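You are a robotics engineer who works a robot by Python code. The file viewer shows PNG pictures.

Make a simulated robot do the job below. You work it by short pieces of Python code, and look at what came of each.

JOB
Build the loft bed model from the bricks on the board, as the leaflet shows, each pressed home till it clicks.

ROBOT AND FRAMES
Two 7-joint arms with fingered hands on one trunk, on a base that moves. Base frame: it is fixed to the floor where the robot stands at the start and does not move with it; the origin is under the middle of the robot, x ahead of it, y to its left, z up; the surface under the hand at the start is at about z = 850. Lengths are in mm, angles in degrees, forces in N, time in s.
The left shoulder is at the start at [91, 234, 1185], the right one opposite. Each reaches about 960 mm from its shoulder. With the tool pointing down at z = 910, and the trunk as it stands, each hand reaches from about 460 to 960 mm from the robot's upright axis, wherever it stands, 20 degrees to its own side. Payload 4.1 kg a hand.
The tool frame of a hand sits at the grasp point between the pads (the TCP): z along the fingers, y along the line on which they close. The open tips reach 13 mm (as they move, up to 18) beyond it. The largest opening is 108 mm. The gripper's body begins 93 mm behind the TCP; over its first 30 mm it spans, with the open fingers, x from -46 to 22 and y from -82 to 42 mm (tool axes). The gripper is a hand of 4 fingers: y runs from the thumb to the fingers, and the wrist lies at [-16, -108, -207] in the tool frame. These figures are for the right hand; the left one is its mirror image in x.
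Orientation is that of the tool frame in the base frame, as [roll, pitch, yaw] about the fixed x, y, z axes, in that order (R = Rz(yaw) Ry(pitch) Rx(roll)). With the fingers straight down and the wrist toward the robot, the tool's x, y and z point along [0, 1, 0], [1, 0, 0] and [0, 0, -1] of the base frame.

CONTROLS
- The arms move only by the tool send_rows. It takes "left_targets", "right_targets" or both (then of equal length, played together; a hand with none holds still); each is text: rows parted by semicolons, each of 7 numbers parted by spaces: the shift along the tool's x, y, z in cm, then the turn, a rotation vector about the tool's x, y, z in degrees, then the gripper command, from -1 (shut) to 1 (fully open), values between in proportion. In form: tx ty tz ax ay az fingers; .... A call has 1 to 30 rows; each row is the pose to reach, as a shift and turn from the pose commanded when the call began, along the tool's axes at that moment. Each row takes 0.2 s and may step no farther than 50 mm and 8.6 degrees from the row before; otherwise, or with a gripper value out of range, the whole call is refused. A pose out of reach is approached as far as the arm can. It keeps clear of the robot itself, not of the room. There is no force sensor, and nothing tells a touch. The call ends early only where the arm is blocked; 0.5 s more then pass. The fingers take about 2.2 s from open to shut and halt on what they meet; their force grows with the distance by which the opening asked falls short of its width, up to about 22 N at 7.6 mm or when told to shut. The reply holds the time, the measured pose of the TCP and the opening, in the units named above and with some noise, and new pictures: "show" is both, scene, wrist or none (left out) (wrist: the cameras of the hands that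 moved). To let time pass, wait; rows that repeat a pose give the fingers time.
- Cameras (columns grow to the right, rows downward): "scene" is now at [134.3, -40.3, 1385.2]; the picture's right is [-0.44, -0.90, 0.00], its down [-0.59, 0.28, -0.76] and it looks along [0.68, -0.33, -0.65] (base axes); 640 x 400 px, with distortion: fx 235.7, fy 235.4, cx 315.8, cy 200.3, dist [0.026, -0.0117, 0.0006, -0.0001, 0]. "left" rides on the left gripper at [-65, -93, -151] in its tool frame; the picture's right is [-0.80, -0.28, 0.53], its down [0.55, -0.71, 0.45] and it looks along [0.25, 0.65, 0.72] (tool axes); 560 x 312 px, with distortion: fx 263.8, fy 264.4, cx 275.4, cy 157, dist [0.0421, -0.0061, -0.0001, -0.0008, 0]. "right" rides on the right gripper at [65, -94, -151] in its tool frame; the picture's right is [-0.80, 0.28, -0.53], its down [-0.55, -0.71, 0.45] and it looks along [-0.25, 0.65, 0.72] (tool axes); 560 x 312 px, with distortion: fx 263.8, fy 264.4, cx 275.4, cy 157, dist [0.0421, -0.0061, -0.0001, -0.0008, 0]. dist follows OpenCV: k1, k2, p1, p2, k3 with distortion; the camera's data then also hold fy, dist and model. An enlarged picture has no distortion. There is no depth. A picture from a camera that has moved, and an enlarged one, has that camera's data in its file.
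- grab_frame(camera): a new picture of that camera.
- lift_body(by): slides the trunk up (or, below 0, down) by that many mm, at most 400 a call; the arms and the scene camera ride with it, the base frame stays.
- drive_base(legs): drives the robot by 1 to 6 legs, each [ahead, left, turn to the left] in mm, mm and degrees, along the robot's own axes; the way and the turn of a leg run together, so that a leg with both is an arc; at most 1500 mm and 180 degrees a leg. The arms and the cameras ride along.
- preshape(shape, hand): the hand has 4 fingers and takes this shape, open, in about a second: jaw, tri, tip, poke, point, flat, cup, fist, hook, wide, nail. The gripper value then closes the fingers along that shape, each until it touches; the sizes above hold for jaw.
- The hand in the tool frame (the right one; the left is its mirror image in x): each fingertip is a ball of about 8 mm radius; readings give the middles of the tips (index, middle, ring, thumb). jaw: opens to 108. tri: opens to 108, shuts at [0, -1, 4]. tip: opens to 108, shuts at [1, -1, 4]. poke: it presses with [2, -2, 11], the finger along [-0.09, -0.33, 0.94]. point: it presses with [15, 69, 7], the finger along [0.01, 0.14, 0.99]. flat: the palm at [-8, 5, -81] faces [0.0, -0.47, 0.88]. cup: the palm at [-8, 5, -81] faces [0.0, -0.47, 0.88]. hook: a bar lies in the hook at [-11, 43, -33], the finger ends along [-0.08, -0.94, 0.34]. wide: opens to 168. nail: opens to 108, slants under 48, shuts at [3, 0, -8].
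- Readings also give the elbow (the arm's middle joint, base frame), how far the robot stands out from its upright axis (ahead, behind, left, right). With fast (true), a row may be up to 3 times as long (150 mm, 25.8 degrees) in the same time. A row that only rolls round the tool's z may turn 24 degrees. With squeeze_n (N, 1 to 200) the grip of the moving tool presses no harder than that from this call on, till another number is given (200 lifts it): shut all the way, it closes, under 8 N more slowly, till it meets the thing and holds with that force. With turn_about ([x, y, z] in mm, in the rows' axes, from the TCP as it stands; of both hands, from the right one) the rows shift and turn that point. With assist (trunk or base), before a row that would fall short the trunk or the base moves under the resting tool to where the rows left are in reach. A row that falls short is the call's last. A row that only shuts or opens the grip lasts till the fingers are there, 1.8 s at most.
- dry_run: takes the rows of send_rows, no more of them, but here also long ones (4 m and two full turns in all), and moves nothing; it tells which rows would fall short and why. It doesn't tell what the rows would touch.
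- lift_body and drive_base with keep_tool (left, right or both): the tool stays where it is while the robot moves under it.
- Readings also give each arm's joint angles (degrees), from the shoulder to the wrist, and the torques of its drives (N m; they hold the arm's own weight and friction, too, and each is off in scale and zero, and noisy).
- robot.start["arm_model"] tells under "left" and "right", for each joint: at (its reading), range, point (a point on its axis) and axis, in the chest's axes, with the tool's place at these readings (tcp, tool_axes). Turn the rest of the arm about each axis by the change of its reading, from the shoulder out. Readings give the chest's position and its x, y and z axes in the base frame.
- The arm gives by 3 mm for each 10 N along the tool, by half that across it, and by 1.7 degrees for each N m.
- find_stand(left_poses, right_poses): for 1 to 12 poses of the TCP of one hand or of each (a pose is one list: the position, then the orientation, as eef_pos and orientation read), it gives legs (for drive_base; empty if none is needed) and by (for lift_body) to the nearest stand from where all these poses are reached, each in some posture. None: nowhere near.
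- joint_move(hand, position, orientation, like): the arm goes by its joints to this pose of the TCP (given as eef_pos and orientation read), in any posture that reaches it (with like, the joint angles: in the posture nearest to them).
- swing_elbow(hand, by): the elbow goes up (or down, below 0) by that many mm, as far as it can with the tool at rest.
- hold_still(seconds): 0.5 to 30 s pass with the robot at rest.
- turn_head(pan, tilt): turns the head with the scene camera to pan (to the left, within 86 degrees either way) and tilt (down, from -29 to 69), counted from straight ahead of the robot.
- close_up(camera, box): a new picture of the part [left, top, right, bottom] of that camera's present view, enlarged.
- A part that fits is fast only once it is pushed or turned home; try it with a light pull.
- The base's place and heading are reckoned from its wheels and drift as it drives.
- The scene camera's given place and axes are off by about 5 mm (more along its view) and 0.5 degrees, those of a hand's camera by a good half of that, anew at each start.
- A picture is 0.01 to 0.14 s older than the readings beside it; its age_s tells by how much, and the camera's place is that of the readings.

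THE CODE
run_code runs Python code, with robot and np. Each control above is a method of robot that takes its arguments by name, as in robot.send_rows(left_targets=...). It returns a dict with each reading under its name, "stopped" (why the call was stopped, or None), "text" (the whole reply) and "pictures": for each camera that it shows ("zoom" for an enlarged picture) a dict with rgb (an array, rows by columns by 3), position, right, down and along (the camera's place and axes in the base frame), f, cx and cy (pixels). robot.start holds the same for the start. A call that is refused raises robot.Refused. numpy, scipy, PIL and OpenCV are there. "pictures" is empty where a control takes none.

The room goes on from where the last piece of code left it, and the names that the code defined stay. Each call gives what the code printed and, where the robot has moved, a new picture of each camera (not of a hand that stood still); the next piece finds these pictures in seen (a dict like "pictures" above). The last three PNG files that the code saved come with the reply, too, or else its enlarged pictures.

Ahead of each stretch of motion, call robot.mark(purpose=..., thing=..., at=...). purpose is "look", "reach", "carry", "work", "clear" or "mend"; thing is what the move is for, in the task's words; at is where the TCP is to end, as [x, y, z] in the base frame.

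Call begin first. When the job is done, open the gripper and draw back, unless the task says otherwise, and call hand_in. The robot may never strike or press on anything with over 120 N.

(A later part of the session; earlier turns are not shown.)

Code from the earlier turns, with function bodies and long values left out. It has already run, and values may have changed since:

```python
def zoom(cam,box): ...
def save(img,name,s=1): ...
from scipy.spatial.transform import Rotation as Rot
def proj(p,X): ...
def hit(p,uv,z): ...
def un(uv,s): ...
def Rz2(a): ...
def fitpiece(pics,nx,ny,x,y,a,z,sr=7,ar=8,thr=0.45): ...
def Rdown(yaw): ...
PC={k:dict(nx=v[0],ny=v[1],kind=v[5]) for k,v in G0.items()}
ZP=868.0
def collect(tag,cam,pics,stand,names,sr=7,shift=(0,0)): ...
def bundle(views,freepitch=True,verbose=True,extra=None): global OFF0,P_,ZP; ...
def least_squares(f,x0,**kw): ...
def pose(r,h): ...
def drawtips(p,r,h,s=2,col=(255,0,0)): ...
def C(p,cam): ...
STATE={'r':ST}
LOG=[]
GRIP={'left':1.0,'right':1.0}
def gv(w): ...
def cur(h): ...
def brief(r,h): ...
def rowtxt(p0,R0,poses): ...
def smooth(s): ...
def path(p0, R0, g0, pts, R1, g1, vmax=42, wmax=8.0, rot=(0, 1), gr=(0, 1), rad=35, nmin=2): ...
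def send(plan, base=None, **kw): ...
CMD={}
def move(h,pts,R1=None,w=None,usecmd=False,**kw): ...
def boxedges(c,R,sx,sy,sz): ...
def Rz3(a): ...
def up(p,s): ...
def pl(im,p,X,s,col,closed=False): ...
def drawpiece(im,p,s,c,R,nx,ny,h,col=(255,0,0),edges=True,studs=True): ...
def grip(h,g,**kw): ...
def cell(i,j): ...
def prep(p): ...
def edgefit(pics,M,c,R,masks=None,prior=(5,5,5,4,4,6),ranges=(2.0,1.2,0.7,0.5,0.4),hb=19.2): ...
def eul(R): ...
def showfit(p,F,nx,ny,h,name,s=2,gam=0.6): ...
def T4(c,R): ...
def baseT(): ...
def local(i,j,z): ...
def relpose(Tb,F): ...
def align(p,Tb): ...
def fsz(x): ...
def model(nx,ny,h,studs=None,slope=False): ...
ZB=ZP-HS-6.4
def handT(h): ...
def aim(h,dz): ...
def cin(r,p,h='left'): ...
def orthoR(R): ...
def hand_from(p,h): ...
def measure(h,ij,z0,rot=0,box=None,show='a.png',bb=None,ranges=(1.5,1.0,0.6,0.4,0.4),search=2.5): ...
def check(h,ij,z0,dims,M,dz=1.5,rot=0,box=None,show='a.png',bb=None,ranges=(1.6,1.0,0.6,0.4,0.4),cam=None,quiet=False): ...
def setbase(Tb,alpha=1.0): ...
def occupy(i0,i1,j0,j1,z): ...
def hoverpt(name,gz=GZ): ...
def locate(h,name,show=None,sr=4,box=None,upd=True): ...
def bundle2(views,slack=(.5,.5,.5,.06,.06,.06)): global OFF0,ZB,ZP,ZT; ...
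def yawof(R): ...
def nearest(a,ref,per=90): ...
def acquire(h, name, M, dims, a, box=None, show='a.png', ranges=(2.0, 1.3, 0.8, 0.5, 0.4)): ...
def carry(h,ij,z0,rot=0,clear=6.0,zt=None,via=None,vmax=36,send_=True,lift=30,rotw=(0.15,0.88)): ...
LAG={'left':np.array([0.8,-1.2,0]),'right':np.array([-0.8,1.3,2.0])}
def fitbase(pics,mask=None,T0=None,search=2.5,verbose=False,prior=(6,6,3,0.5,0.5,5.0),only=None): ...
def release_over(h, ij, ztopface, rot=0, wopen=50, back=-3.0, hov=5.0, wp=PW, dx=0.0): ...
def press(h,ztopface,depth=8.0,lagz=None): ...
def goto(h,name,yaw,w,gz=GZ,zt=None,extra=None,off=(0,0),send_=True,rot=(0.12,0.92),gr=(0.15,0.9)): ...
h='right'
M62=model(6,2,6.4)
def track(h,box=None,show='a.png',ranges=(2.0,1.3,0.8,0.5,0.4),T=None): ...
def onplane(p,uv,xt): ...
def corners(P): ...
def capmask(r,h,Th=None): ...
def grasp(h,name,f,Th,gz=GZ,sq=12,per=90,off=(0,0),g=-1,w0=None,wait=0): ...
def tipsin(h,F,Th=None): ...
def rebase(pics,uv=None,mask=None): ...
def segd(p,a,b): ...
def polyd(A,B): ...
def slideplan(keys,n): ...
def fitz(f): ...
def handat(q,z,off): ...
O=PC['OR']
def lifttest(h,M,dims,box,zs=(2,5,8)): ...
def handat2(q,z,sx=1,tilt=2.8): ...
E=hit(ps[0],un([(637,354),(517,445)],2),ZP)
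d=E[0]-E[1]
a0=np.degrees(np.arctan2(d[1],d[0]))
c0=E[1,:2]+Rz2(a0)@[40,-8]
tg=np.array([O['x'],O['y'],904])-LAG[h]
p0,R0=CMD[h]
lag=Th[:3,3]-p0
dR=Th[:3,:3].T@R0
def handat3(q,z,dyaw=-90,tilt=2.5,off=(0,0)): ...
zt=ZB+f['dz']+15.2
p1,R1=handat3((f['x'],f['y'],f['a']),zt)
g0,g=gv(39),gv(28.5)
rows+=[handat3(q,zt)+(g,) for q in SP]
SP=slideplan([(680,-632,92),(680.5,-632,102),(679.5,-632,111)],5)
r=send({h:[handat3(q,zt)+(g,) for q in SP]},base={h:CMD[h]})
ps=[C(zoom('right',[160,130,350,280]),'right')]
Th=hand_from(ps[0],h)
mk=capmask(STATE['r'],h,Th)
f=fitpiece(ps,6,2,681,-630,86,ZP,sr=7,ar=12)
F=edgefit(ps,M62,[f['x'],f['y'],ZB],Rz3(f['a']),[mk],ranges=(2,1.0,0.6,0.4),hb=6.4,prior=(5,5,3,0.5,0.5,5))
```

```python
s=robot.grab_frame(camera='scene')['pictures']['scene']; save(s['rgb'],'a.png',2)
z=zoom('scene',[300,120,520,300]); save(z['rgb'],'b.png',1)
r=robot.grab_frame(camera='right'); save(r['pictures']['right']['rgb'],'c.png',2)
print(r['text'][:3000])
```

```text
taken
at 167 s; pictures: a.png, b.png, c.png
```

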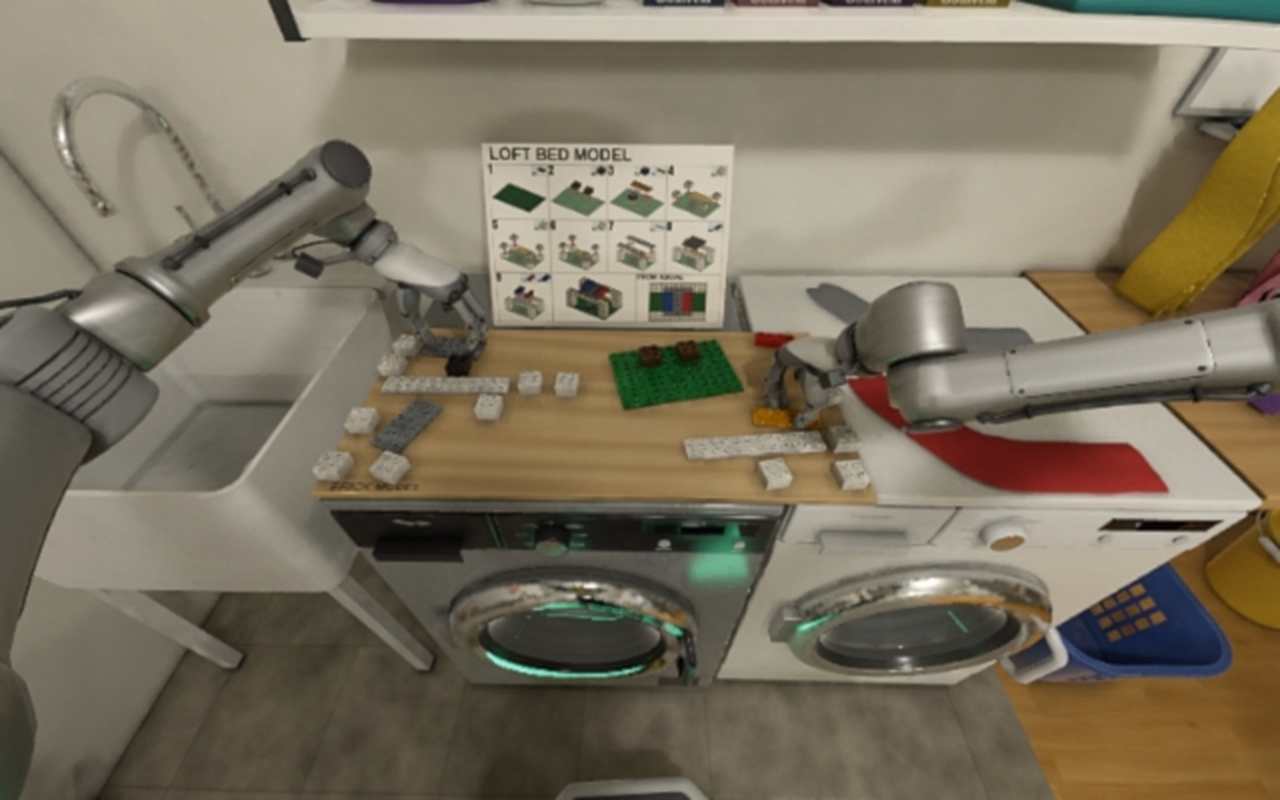

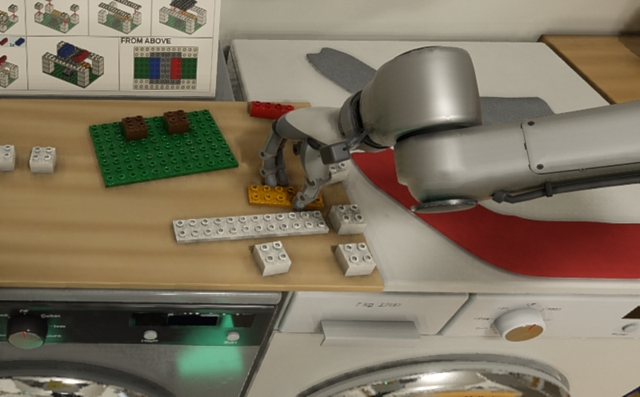

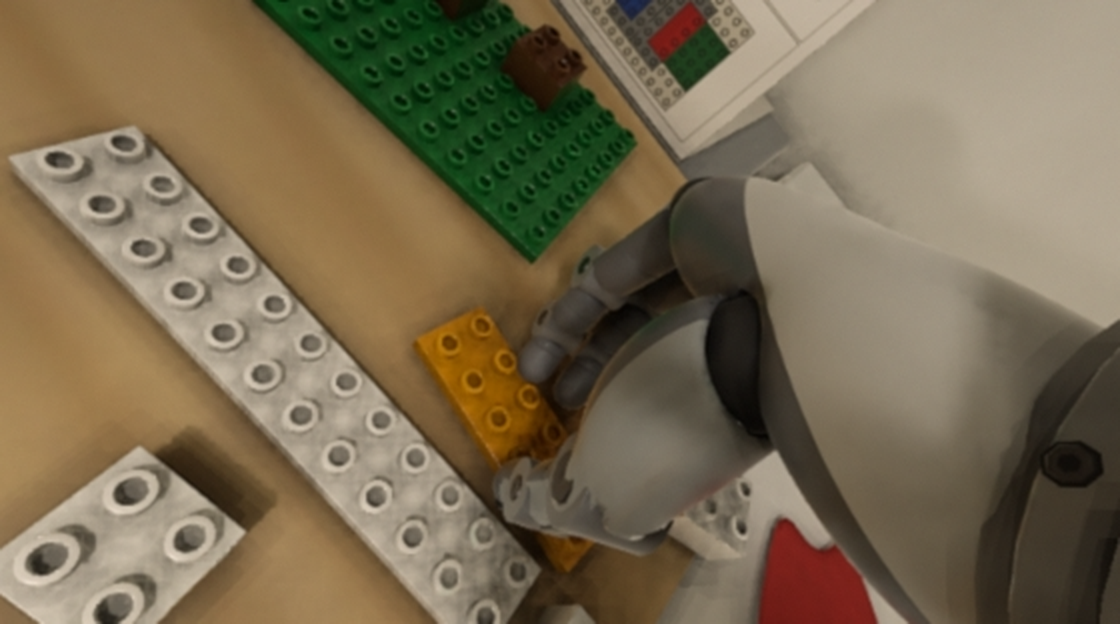

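```python
print(list(LOG[-1].keys()))
for r in LOG[-60:]:
    if 'right_eef_pos' in r:
        t=np.array(r['right_fingertips'])
        print(round(r.get('time',r.get('time_s',0)),1),r['right_shape'],(np.array(r['right_eef_pos'])-[0,0,ZB]).round(1),np.round(r['right_orientation'],0) if 'right_orientation' in r else '',r['right_grip_width'],t[0],t[1],t[3])
```

```text
['stopped', 'text', 'clock', 'left_eef_pos', 'left_orientation', 'left_grip_width', 'left_shape', 'left_fingertips', 'left_joint angles', 'left_joint torques', 'left_elbow', 'right_eef_pos', 'right_orientation', 'right_grip_width', 'right_shape', 'right_fingertips', 'right_joint angles', 'right_joint torques', 'right_elbow', "right joints allow a turn about the tool's z of", 'trunk travel left (down, up)', 'robot x, y, heading', 'stands out', 'chest position', 'chest axes', 'head pan, tilt', 'pictures']
0 jaw [ 620.7 -820.3  249.2] [-180.    0.   90.] 107.8 [ 9.  61.3  3.6] [-10.   61.7   3.5] [ -6.4 -61.6   2.2]
0 jaw [ 620.6 -820.2  249.2] [-180.    0.   90.] 107.8 [ 9.  61.3  3.6] [-10.   61.7   3.5] [ -6.4 -61.6   2.2]
0 jaw [ 620.7 -820.3  249.2] [-180.    0.   90.] 107.8 [ 9.  61.3  3.6] [-10.   61.7   3.5] [ -6.4 -61.6   2.2]
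0 jaw [ 620.3 -820.4  249.3] [-180.    0.   90.] 107.8 [ 9.  61.3  3.6] [-10.   61.7   3.5] [ -6.4 -61.6   2.2]
0 jaw [ 620.6 -820.4  249.2] [-180.    0.   90.] 107.8 [ 9.  61.3  3.6] [-10.   61.7   3.5] [ -6.4 -61.6   2.2]
0 jaw [ 620.7 -820.3  249.2] [-180.    0.   90.] 107.8 [ 9.  61.3  3.6] [-10.   61.7   3.5] [ -6.4 -61.6   2.2]
0 jaw [ 620.6 -820.3  249.2] [-180.    0.   90.] 107.8 [ 9.  61.3  3.6] [-10.   61.7   3.5] [ -6.4 -61.6   2.2]
0 jaw [ 620.4 -820.   249.5] [-180.    0.   90.] 107.8 [ 9.  61.3  3.6] [-10.   61.7   3.5] [ -6.4 -61.6   2.2]
0 jaw [ 620.7 -820.3  249.2] [-180.    0.   90.] 107.8 [ 9.  61.3  3.6] [-10.   61.7   3.5] [ -6.4 -61.6   2.2]
0 jaw [ 619.5 -820.9  249.3] [-180.    0.   90.] 107.8 [ 9.  61.3  3.6] [-10.   61.7   3.5] [ -6.4 -61.6   2.2]
0 jaw [ 619.5 -821.1  249.2] [-180.    0.   90.] 107.8 [ 9.  61.3  3.6] [-10.   61.7   3.5] [ -6.4 -61.6   2.2]
0 jaw [ 620.2 -820.   248. ] [-180.    0.   90.] 107.8 [ 9.  61.3  3.6] [-10.   61.7   3.5] [ -6.4 -61.6   2.2]
0 tri [ 580.4 -509.7   64.5] [-180.   -0.  161.] 49.6 [ 8.8 31.9  3.7] [-9.6 32.   4.4] [ -3.5 -32.6   3.2]
0 tri [ 581.  -506.    18.6] [180.  -0. 161.] 20.3 [ 9.4 13.4  5. ] [-8.8 17.1  4.7] [ -1.8 -24.1   4.2]
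0 tri [ 825.3 -520.3   35.5] [180.  -0.  91.] 14.7 [ 9.  13.1  5.6] [-10.2  12.2   2.9] [ -1.8 -24.1   4.2]
0 tri [ 825.5 -518.9   32.5] [178.  -4.  98.] 15.0 [10.5 12.9  5.1] [-9.2 12.1  5.5] [ -2.3 -24.    2.6]
0 tri [ 826.4 -519.    27.8] [177.  -3.  97.] 15.8 [10.2 12.1  3.8] [-8.5 13.3  4.6] [ -1.3 -24.1   4.3]
0 tri [ 818.4 -518.2   48.7] [-180.    0.  100.] 4.6 [8.5 9.7 2.9] [-8.5  6.3  2.7] [ 2.  -4.6  2.1]
0 tri [ 820.  -517.9   42.5] [179.   0. 101.] 3.9 [8.7 6.8 3.9] [-8.2  8.9  3.8] [  1.1 -11.1   2.7]
0 tri [ 741.4 -637.8   58.5] [-180.    0.  171.] 39.2 [10.4 27.6  3.1] [-9.1 27.3  3.9] [ -1.8 -29.3   2.6]
0 tri [ 739.8 -633.9   14.3] [-180.   -0.  171.] 26.4 [ 9.8 20.7  4.7] [-9.5 21.9  3.7] [ -0.2 -21.2   2.8]
0 tri [ 740.8 -634.1   24.7] [180.  -0. 171.] 0.5 [9.  2.9 3.7] [-9.4  7.7  3.7] [  1.6 -11.6   2.7]
0 tri [ 740.6 -633.8   50.4] [180.  -0. 171.] 16.1 [ 8.4 16.6  4.3] [-9.3 17.3  3.4] [ -0.3 -17.9   3.7]
0 nail [ 740.5 -633.8   50.2] [180.  -0. 171.] 43.7 [ 1.3 26.  -7.7] [-10.2  -3.6 -51.8] [ -1.2 -30.7  -8.3]
0 nail [ 749.2 -635.9    1. ] [180.   0. 173.] 34.5 [ 0.2 24.6 -7.8] [ -9.2  -3.8 -51.9] [  0.3 -24.5  -8.5]
0 nail [ 750.1 -636.8   15. ] [-180.    0.  173.] 1.4 [ 3.3  9.2 -7.7] [ -8.7  -4.2 -50.5] [ 2.4 -7.8 -8.9]
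0 nail [ 740.1 -632.9   30.1] [-180.    0.  173.] 46.7 [-0.4 29.7 -7.2] [-10.6  -4.  -51.4] [ -2.  -31.3  -8.4]
0 nail [ 726.8 -649.6   39.2] [-180.    0.   36.] 44.0 [-0.2 29.  -7.8] [-10.6  -4.  -51.4] [ -0.4 -29.3  -9.2]
0 nail [ 725.  -652.1    3.8] [-180.    0.   36.] 31.3 [ 0.7 24.  -7.5] [ -9.   -3.6 -51.2] [ -1.  -24.8  -7.5]
0 nail [ 725.2 -653.4    4.8] [-180.   -0.   36.] 23.6 [ 2.3 18.4 -7.8] [ -9.8  -3.9 -57. ] [  1.2 -19.3 -10.1]
0 nail [ 725.8 -652.3    8.4] [-180.   -0.   36.] 23.9 [ 2.3 19.6 -6.9] [ -8.8  -4.1 -51. ] [ -0.2 -20.7  -9.2]
0 nail [ 725.9 -651.8   37.1] [-180.   -0.   36.] 37.2 [ 1.  26.1 -7.3] [ -8.8  -4.1 -51. ] [ -1.  -27.9  -8.8]
0 nail [ 763.9 -617.7   53.3] [180.  -0. 138.] 37.2 [ 0.7 27.  -7.3] [ -8.8  -4.1 -51. ] [ -1.  -27.9  -8.8]
0 tri [ 765.4 -614.2   19.9] [-180.   -0.  138.] 0.0 [10.9  1.   3.2] [-11.3  -8.7  -2.7] [ 5.6 12.2 -4.2]
0 tri [ 764.6 -614.5   41.7] [-180.   -0.  138.] 5.5 [ 8.4 -3.1 -1. ] [-9.6 11.8  4.2] [ 5.5 10.1 -4. ]
0 tri [ 764.6 -614.5   41.7] [-180.   -0.  138.] 28.0 [ 7.1 -3.2 -5.4] [-10.2  38.    3.1] [ 5.   7.1 -7. ]
0 tri [ 741.6 -615.8   20.3] [180.   0. 114.] 16.1 [ 8.7 14.9  4.5] [-10.3  14.8   4.4] [ -0.3 -15.4   3.5]
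0 tri [ 705.5 -627.6   18.4] [180.  -0. 136.] 16.1 [ 8.9 15.5  4.9] [-10.3  16.6   3.3] [ -0.3 -15.4   3.5]
0 tri [ 713.9 -629.7   40.6] [-180.   -0.  117.] 90.3 [ 9.3 52.   3.8] [-8.5 52.3  3.5] [ -6.2 -51.7   3.1]
0 tri [ 709.7 -627.5   14. ] [-180.   -0.  117.] 92.9 [ 7.9 53.2  5.9] [-8.9 53.1  4.2] [ -6.9 -53.1   2.3]
0 tri [ 709.1 -629.5   21.4] [180.  -0. 117.] 91.9 [ 8.6 53.4  4.7] [-9.2 51.7  3.3] [ -5.7 -50.9   2.4]
0 tri [ 710.6 -632.9   43.9] [180.   0.  28.] 88.9 [ 7.7 52.8  3.9] [-8.5 52.7  3.8] [ -6.3 -53.2   1.4]
0 nail [ 711.6 -633.9   28. ] [180.   0.  28.] 41.9 [ 0.7 27.9 -7.8] [ -9.8  -3.9 -50.6] [ -0.8 -28.3  -9.3]
0 nail [ 708.4 -633.3    3.7] [-180.   -0.   28.] 27.0 [ 2.  19.7 -8.3] [ -8.2  -4.1 -55.4] [ -0.2 -21.2  -9.9]
0 nail [ 708.3 -631.4    9.6] [-180.   -0.   28.] 28.4 [ 1.6 21.5 -8. ] [ -9.4  -3.8 -50.8] [  0.7 -22.3  -8.9]
0 nail [ 709.5 -633.6    3.8] [-180.   -0.   28.] 18.5 [ 2.3 14.9 -9. ] [ -8.   -3.8 -56.9] [  1.9 -13.  -10.6]
0 nail [ 709.4 -634.9   44.7] [-180.    0.  118.] 40.8 [ 0.5 27.9 -8.1] [ -9.4  -3.9 -50.9] [ -0.6 -29.2  -9.6]
0 tip [ 711.8 -628.6   18.7] [-180.   -0.  118.] 47.6 [-0.2 31.1  4. ] [ -9.4  -3.9 -50.9] [ -2.8 -32.    2.6]
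0 tip [ 683.2 -629.5   18.8] [-180.    0.  170.] 48.0 [-0.2 31.1  4. ] [ -9.4  -3.9 -50.9] [ -2.7 -30.5   3.5]
0 tip [ 707.1 -632.1   29.7] [-177.   -0.  131.] 48.2 [-0.2 31.1  4. ] [ -9.4  -3.9 -50.9] [ -2.7 -30.5   3.5]
0 tip [ 684.3 -632.    17.7] [-178.    0.  170.] 47.5 [-0.2 31.1  4. ] [ -9.4  -3.9 -50.9] [ -2.7 -30.5   3.5]
0 tip [ 703.  -637.4   42.3] [180.   0.  49.] 47.5 [-0.2 31.1  4. ] [ -9.4  -3.9 -50.9] [ -2.7 -30.5   3.5]
0 tri [ 681.7 -631.2   15.8] [-178.   -0.   92.] 28.6 [ 8.5 23.4  4.2] [-10.5  21.8   4.1] [ -1.9 -23.2   2.8]
0 tri [ 681.2 -630.4   16.6] [-177.   -1.  111.] 28.8 [ 8.5 23.4  4.2] [-10.5  21.8   4.1] [ -1.9 -23.2   2.8]
at 167 s; pictures: none, as the robot has not moved
```

```python
h='right'; r=STATE['r']
print(r["right joints allow a turn about the tool's z of"], r['right_joint angles'])
PC['OR'].update(x=680.3,y=-629.8,a=82.6); O=PC['OR']; print(O)
p0,R0=CMD[h]
Rt=Rdown(86)@Rot.from_euler('x',3.5,degrees=True).as_matrix()
print((Rt@np.array([0,53,0])).round(1))
tg=np.array([680.0,-627.5,ZB+48])-LAG[h]
rowsA=[(p0+[0,0,3],R0,gv(33))]
rowsA+=path(p0+[0,0,3],R0,gv(33),[np.r_[p0[:2],ZB+46],tg],Rt,1.0,vmax=14,wmax=8,rot=(0.22,1),gr=(0.25,1),rad=5)
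for p,R,g in rowsA: print((p-[0,0,ZB]).round(1),round(yawof(R)),round((g+1)*54))
print(robot.dry_run(right_targets=rowtxt(p0,R0,rowsA+[(np.array([676,-676,ZB+12.]),Rdown(88),1),(np.array([676,-676,ZB+70.]),Rdown(88),1),(np.array([812,-473,ZB+70.]),Rdown(100),1),(np.array([812,-473,ZB+30.]),Rdown(100),1)]))['text'])
```

```text
[120.0, -20.0] [80.3, 75.3, -104.5, 124.1, 40.4, -39.1, 72.2]
{'nx': 6, 'ny': 2, 'kind': 'p', 'x': 680.3, 'y': -629.8, 'a': 82.6}
[ 3.7 52.8 -3.2]
[ 681.3 -632.1   15.4] 21 33
[ 681.3 -632.1   15.9] 21 33
[ 681.3 -632.1   17.4] 21 33
[ 681.3 -632.1   19.7] 22 33
[ 681.3 -632.1   22.9] 26 39
[ 681.3 -632.1   26.4] 32 46
[ 681.3 -632.1   30. ] 39 54
[ 681.3 -632.1   33.6] 46 62
[ 681.3 -632.1   37.1] 54 70
[ 681.3 -632.1   40.7] 62 77
[ 681.3 -631.9   43.9] 69 85
[ 681.1 -630.9   45.9] 76 93
[ 680.9 -629.5   46. ] 81 100
[ 680.8 -629.    46. ] 86 108
every row is in reach
right fingertips at the last pose, as now bent (base frame): [[798.0, -451.0, 889.0], [817.0, -449.0, 889.0], [839.0, -476.0, 952.0], [816.0, -495.0, 890.0]]
at 167 s; pictures: scene
```

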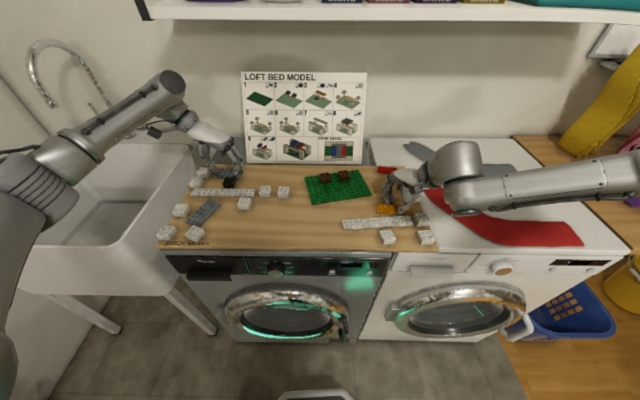

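```python
robot.mark(purpose='mend',thing='orange 2x6 plate',at=[680,-627,ZB+48])
rowsA=[(p0+[0,0,5],R0,gv(33)),(p0+[0,0,14],R0,gv(36))]
rowsA+=path(p0+[0,0,14],R0,gv(36),[np.r_[p0[:2],ZB+46],tg],Rt,1.0,vmax=14,wmax=8.2,rot=(0,1),gr=(0.0,1),rad=5)
r=send({h:rowsA},base={h:CMD[h]},squeeze_n=5)
print(r['right_fingertips'],r['right_joint angles'])
f,Th,ps=locate(h,'OR',show='a.png',box=[[150,120,370,300]],sr=5)
if f: f=fitz(f); print({k:np.round(f[k],2) for k in('x','y','a','dz')})
```

```text
right t 170.3 pos [679.2, -628.2, 908.6] ori [-176.9, 0.1, 176.0] w 89.0 stopped None
[[8.2, 50.7, 4.0], [-9.2, 50.7, 4.7], [-27.4, -7.9, -59.7], [-5.6, -52.1, 2.8]] [89.0, 71.0, -97.3, 106.0, 126.3, -44.0, -52.6]
 locate OR [-2.1   1.46  0.45 12.    0.03  0.73] lag [-1.1  0.3  2.7] read [-1.6  0.8  1.2]
{'x': np.float64(678.17), 'y': np.float64(-628.39), 'a': np.float64(83.05), 'dz': np.float64(0.11)}
at 170 s; pictures: scene, right, a.png
```

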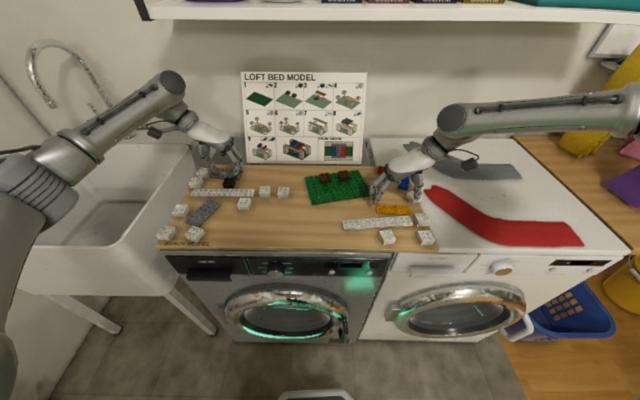

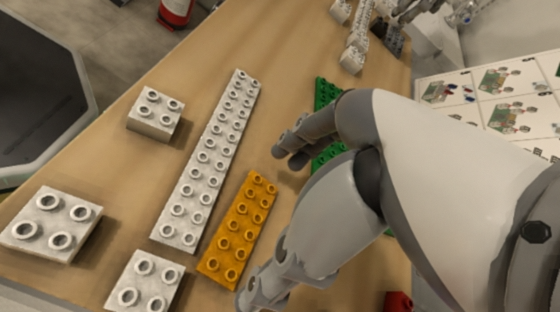

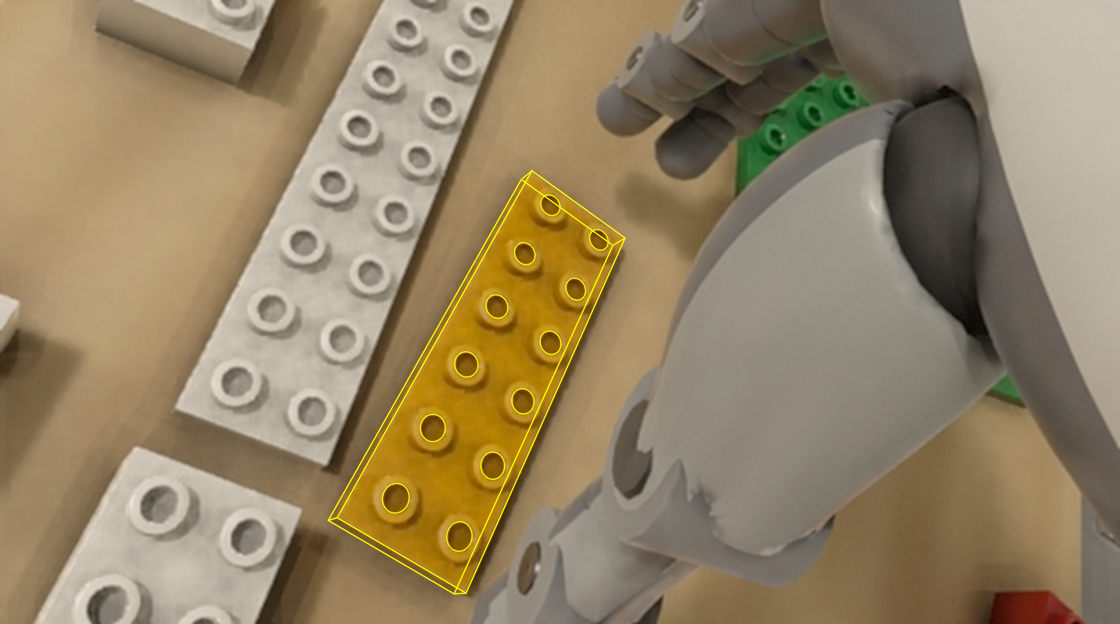

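```python
for n,b in (('LP2',[130,60,290,270]),('W10',[70,215,210,312]),('W11',[0,170,130,290]),('W12',[110,70,200,155])):
    f2,_,_=locate(h,n,box=[b],sr=6)
    if f2: PC[n].update(x=f2['x'],y=f2['y'],a=f2['a'])
PC['OR'].update(x=f['x'],y=f['y'],a=f['a'])
p=C(zoom(h,[200,110,380,312]),h); Th=hand_from(p,h); im=up(p,2).copy()
import cv2
for t,col in (([9,61,4],(0,255,0)),([-10,62,4],(0,255,0)),([-7,-61,2],(0,255,0)),([8.2,50.7,4],(255,0,0)),([-5.6,-52,2.8],(255,0,0))):
    W=(Th@np.r_[t,1])[:3]; uv=proj(p,W)[0]; rr=8*p['f']/((W-p['position'])@p['along'])
    cv2.circle(im,(int(uv[0]*2),int(uv[1]*2)),int(rr*2),col,1)
save(im,'a.png')
s=zoom('scene',[340,150,460,240]); save(s['rgb'],'b.png',2)
```

```text
locate LP2 [-1.4   1.19  0.05 24.    0.04  0.65] lag [-1.1  0.3  2.7] read [-1.6  0.8  1.2]
 locate W10 [-1.15  1.12 -0.06  3.    0.01  0.71] lag [-1.1  0.3  2.7] read [-1.6  0.8  1.2]
 locate W11 [-1.16  1.2   0.01  4.    0.02  0.66] lag [-1.1  0.3  2.7] read [-1.6  0.8  1.2]
 locate W12 [-1.16  1.2   0.07  4.    0.02  0.64] lag [-1.1  0.3  2.7] read [-1.6  0.8  1.2]
at 170 s; pictures: a.png, b.png
```

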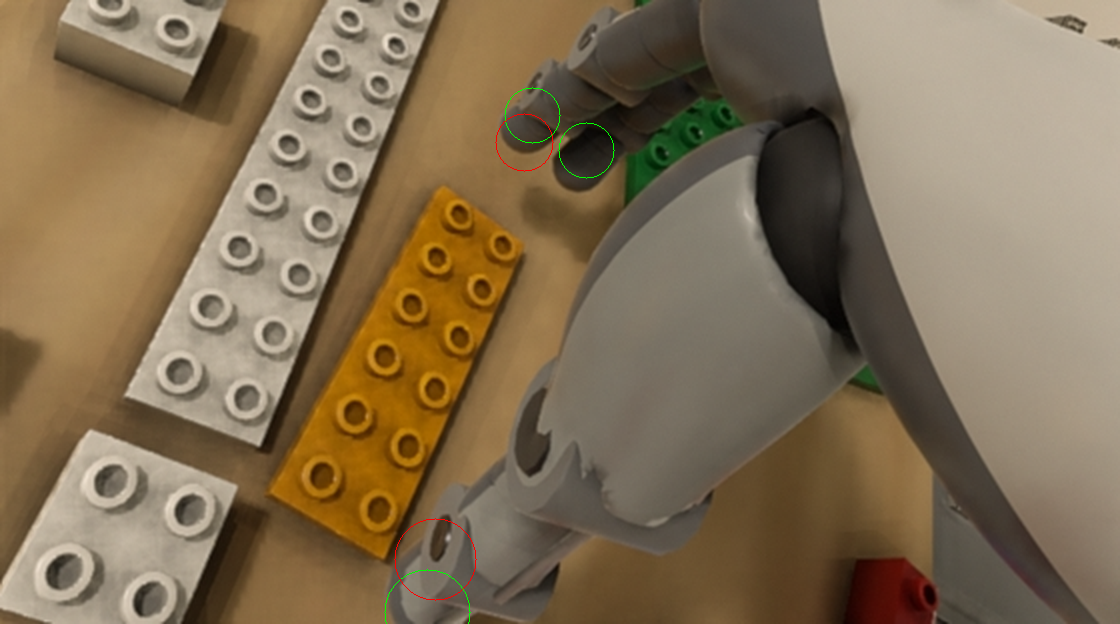

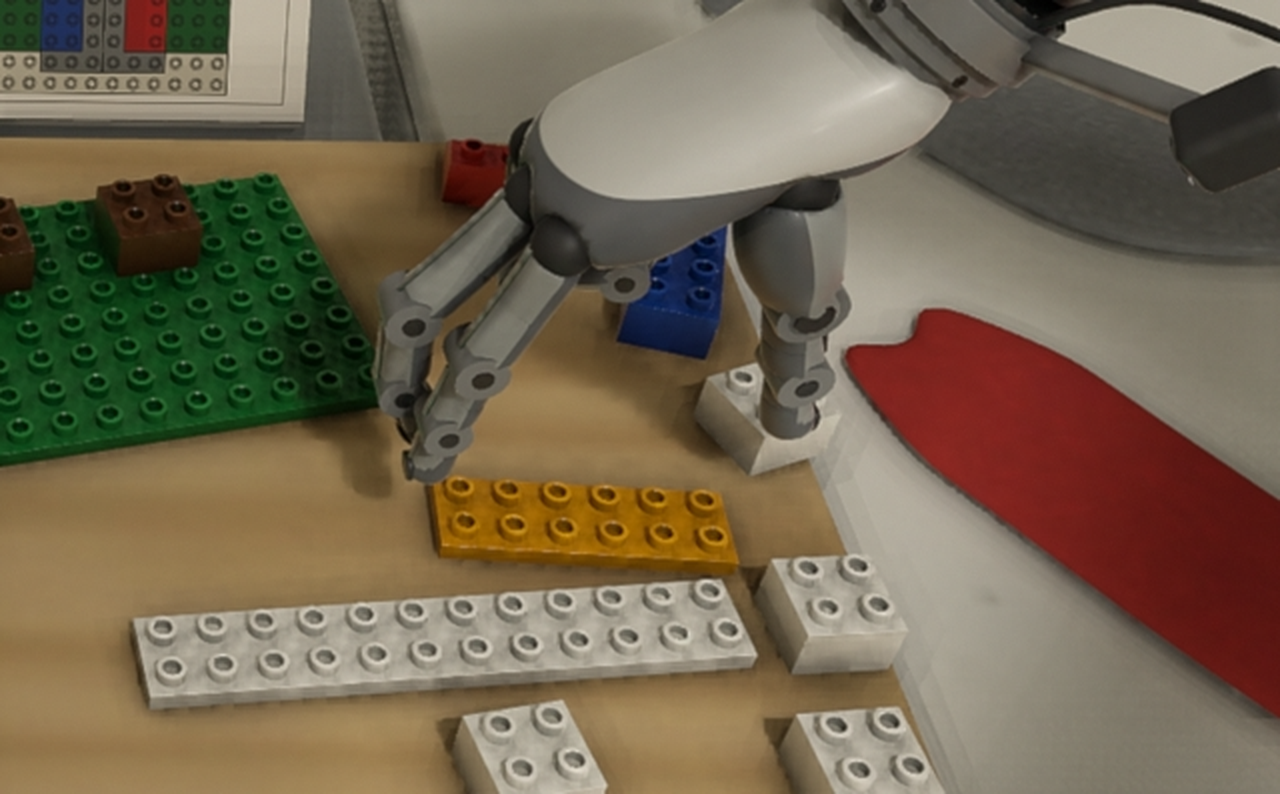

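```python
robot.mark(purpose='reach',thing='orange 2x6 plate',at=[678,-628,ZB+16])
lag=Th[:3,3]-CMD[h][0]; dR=Th[:3,:3].T@CMD[h][1]; print(lag,Rot.from_matrix(dR).as_rotvec(degrees=True))
O=PC['OR']
p1,R1=handat3((O['x'],O['y'],O['a']),ZB+22,dyaw=2,tilt=3.5,off=(1.0,0.0))
r=send({h:path(*CMD[h],1.0,[p1],R1,1.0,vmax=12)},base={h:CMD[h]})
print(r['right_fingertips'])
f,Th,ps=locate(h,'OR',show='a.png',box=[[170,130,350,312]],sr=2); f=fitz(f); print({k:np.round(f[k],2) for k in('x','y','a','dz')})
def tipsW(h,Th,dz=0): return (np.c_[np.array(STATE['r'][h+'_fingertips'])[[0,1,3]],np.ones(3)]@Th.T)[:,:3]-[0,0,ZB+dz]
def tipsP(h,Th,f):
    W=tipsW(h,Th,f.get('dz',0)); return np.c_[(W[:,:2]-[f['x'],f['y']])@Rz2(f['a']),W[:,2]].round(1)
print(tipsP(h,Th,f))
s=zoom('scene',[370,175,440,230]); save(s['rgb'],'b.png',2)
```

```text
[-1.1   0.35  2.69] [ 0.3   0.22 -0.04]
right t 171.8 pos [677.5, -627.6, 882.6] ori [-176.2, -0.3, 175.5] w 106.1 stopped None
[[9.2, 61.4, 3.6], [-8.2, 61.8, 3.8], [-27.4, -7.9, -59.7], [-6.7, -60.9, 1.1]]
 locate OR [ 0.46  0.41 -0.01 11.    0.11  0.71] lag [-0.1  1.3  1.7] read [-0.8  1.   1.9]
{'x': np.float64(678.87), 'y': np.float64(-627.69), 'a': np.float64(83.03), 'dz': np.float64(-0.6)}
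[[ 60.9  12.4  14. ]
 [ 62.   -4.9  13.8]
 [-60.2  -8.5  24.5]]
at 172 s; pictures: scene, right, a.png, b.png
```

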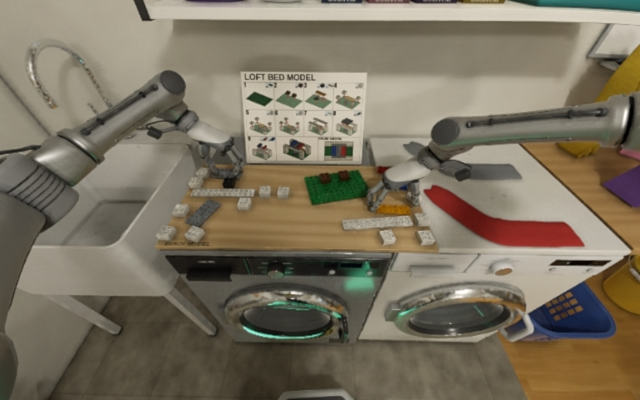

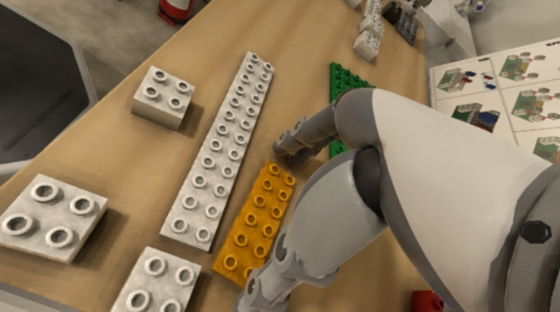

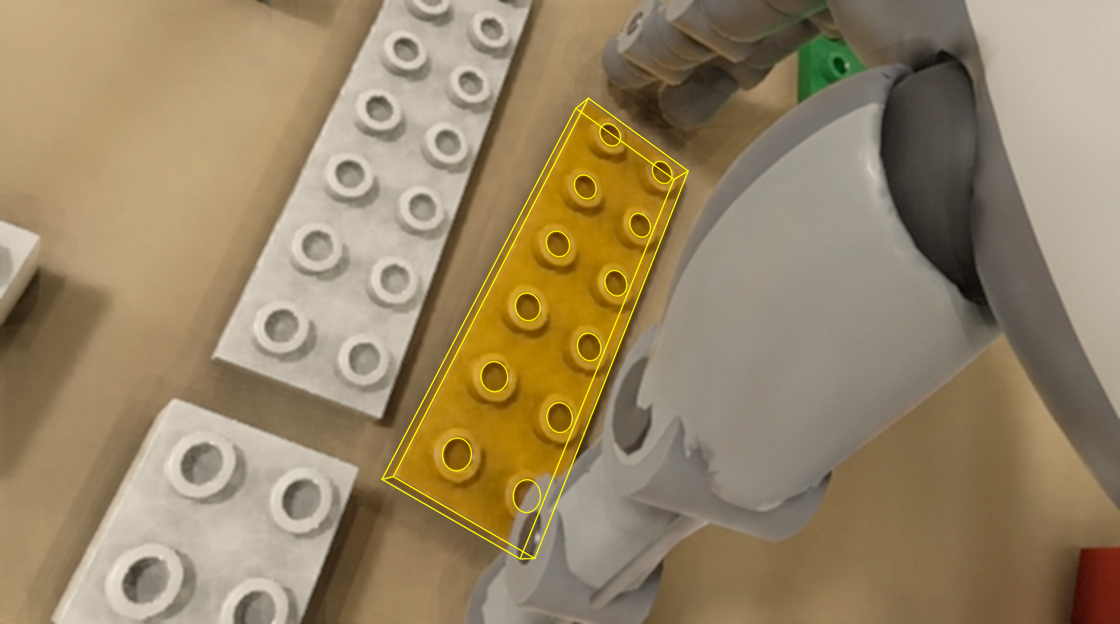

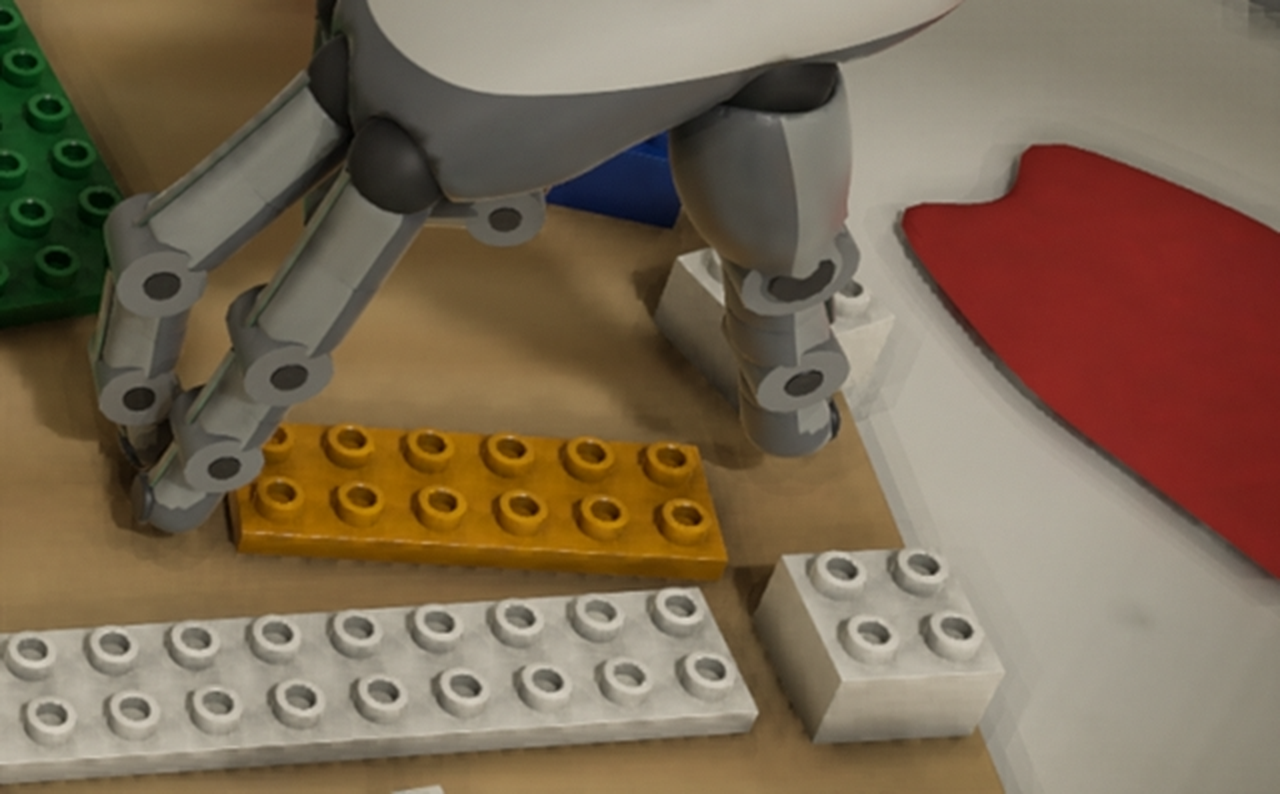

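```python
robot.mark(purpose='work',thing='orange 2x6 plate',at=[678,-680,ZB+16])
lag=Th[:3,3]-CMD[h][0]; dR=Th[:3,:3].T@CMD[h][1]
zt=Th[2,3]-5.8
pa,Ra=handat3((f['x'],f['y'],85.0),zt,dyaw=0,tilt=3.5,off=(-2.0,0.0))
pb,Rb=handat3((678.5,-675,87.0),zt,dyaw=0,tilt=3.5,off=(-0.5,-6.0))
print(CMD[h][0],pa,pb)
rows=path(*CMD[h],1.0,[pa],Ra,1.0,vmax=5)+path(pa,Ra,1.0,[pb],Rb,1.0,vmax=10)
r=send({h:rows},base={h:CMD[h]})
print(r['right_fingertips'])
PC['OR'].update(x=678.5,y=-675,a=87)
f,Th,ps=locate(h,'OR',show='a.png',box=[[170,130,350,312]],sr=6)
if f: f=fitz(f); print({k:np.round(f[k],2) for k in('x','y','a','dz')}); print(tipsP(h,Th,f))
s=zoom('scene',[390,175,460,230]); save(s['rgb'],'b.png',2)
```

```text
[ 678.27 -628.65  880.67] [ 680.95 -629.21  874.87] [ 678.77 -682.37  874.87]
right t 174.4 pos [678.8, -682.9, 878.0] ori [-177.1, -0.1, 176.8] w 105.5 stopped None
[[9.2, 61.4, 3.6], [-8.2, 61.8, 3.8], [-27.4, -7.9, -59.7], [-6.7, -60.9, 1.1]]
 locate OR [-0.83 -0.48 -0.3  12.    0.14  0.67] lag [-0.   0.1  2.7] read [ 0.  -0.5  3.1]
{'x': np.float64(677.9), 'y': np.float64(-675.18), 'a': np.float64(86.68), 'dz': np.float64(-0.53)}
[[ 54.1   8.1  10.2]
 [ 54.6  -9.3  10. ]
 [-67.9  -8.1  18.5]]
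at 174 s; pictures: scene, right, a.png, b.png
```

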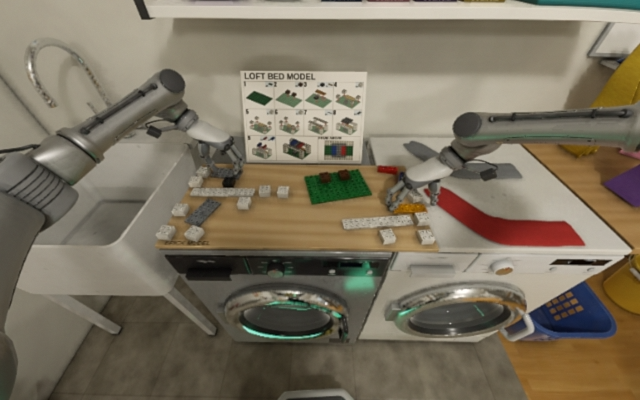

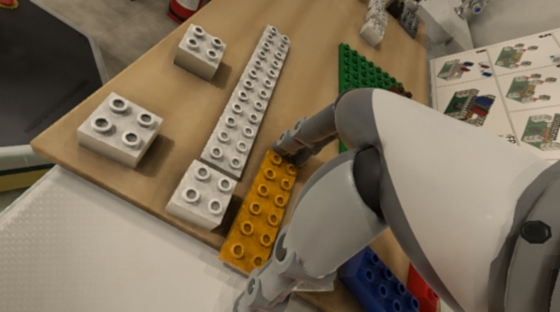

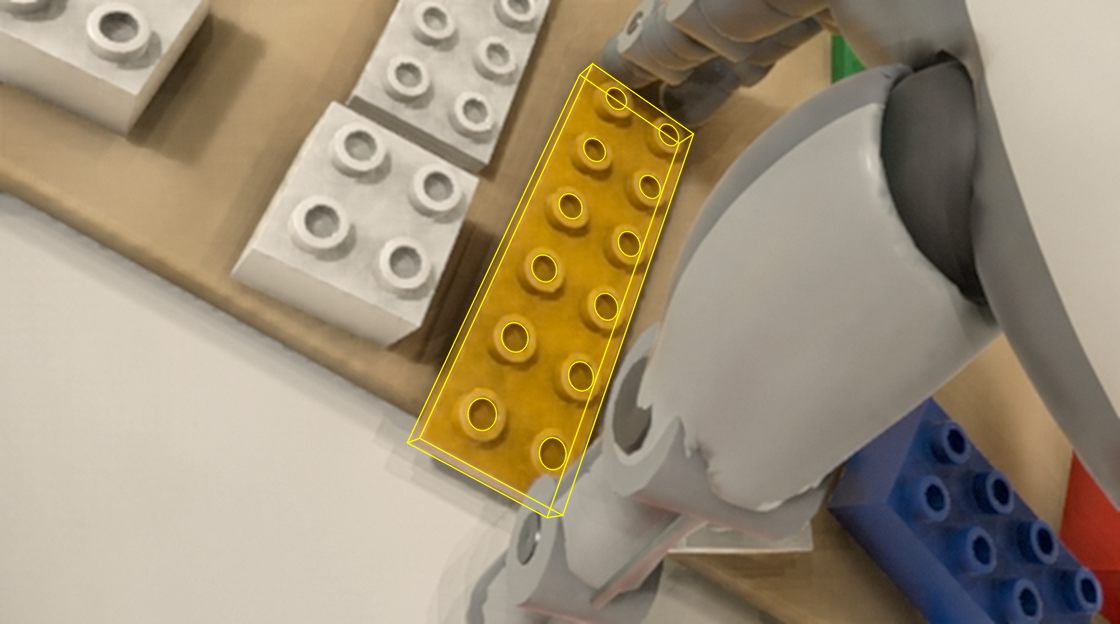

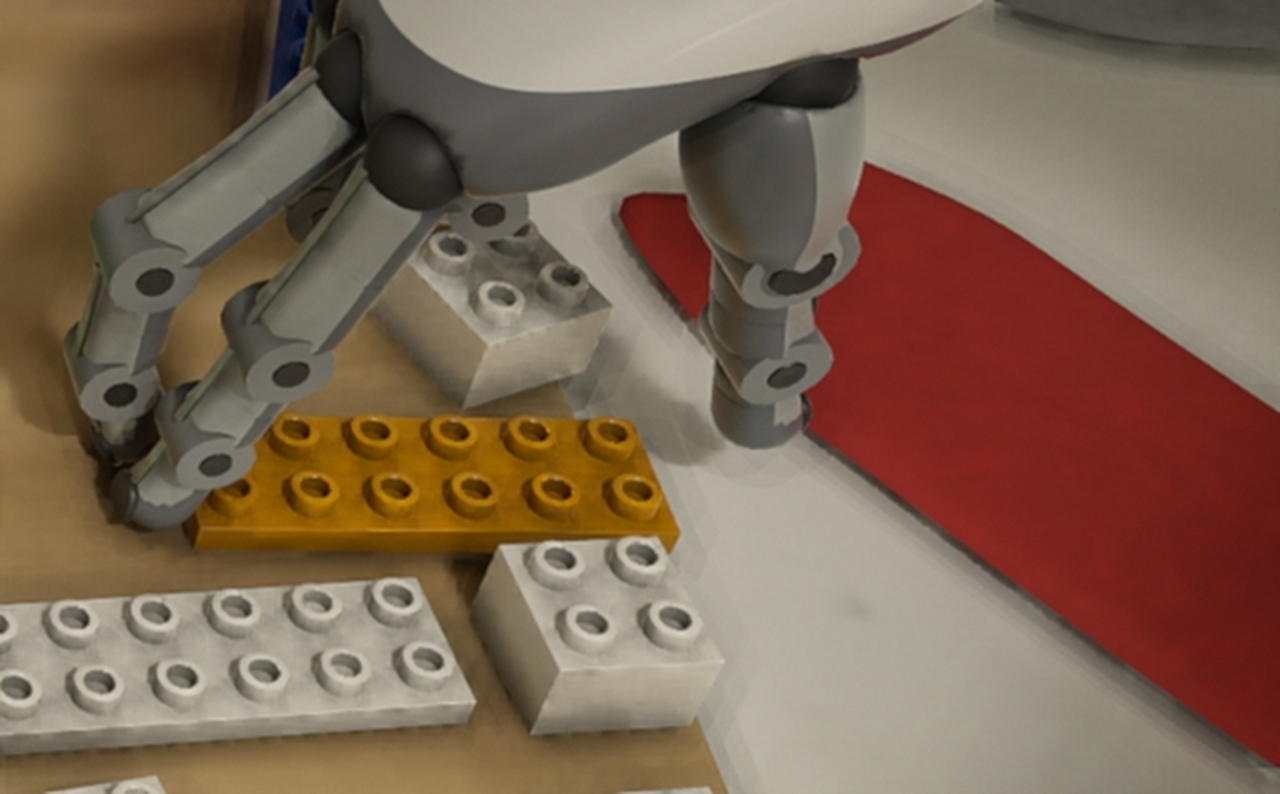

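```python
robot.mark(purpose='reach',thing='orange 2x6 plate',at=[678,-675,ZB+8])
PC['OR'].update(x=f['x'],y=f['y'],a=f['a'])
lag=Th[:3,3]-CMD[h][0]; dR=Th[:3,:3].T@CMD[h][1]
tilt=-3.6
Rd=Rdown(f['a']-2)@Rot.from_euler('x',tilt,degrees=True).as_matrix()
# finger ball centres to 7 mm over the board (a light touch), thumb to about 3
zc=ZB+f['dz']+6.8-(Rd@np.array([0,54,4.0]))[2]
pg,Rg=handat3((f['x'],f['y'],f['a']),zc,dyaw=-2,tilt=tilt,off=(2.8,0.0))
Tg=T4(pg+lag,Rg@dR.T)
for t in ([9,54,4],[-9,54,4],[-6.3,-54,2]):
    W=(Tg@np.r_[t,1])[:3]; print(np.r_[(W[:2]-[f['x'],f['y']])@Rz2(f['a']),W[2]-ZB-f['dz']].round(1))
rows=path(*CMD[h],1.0,[pg],Rg,1.0,vmax=4,wmax=3)+[(pg,Rg,gv(88))]
r=send({h:rows},base={h:CMD[h]},squeeze_n=6); print(r['right_fingertips'])
f,Th,ps=locate(h,'OR',show='a.png',box=[[170,130,350,312]],sr=4)
if f: f=fitz(f); print({k:np.round(f[k],2) for k in('x','y','a','dz')}); print(tipsP(h,Th,f))
s=zoom('scene',[390,175,460,230]); save(s['rgb'],'b.png',2)
```

```text
[54.5  9.9  6.8]
[53.9 -8.1  6.8]
[-53.9  -1.6   2. ]
right t 176.7 pos [672.4, -673.5, 872.6] ori [176.3, -0.3, 174.5] w 90.3 stopped None
[[8.7, 52.3, 4.4], [-8.6, 51.8, 3.8], [-26.9, -7.2, -63.7], [-5.5, -49.8, 3.4]]
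 locate OR None lag [-2.   3.2  7.5] read [-2.8  1.5  7.1]
at 177 s; pictures: scene, right, a.png, b.png
```

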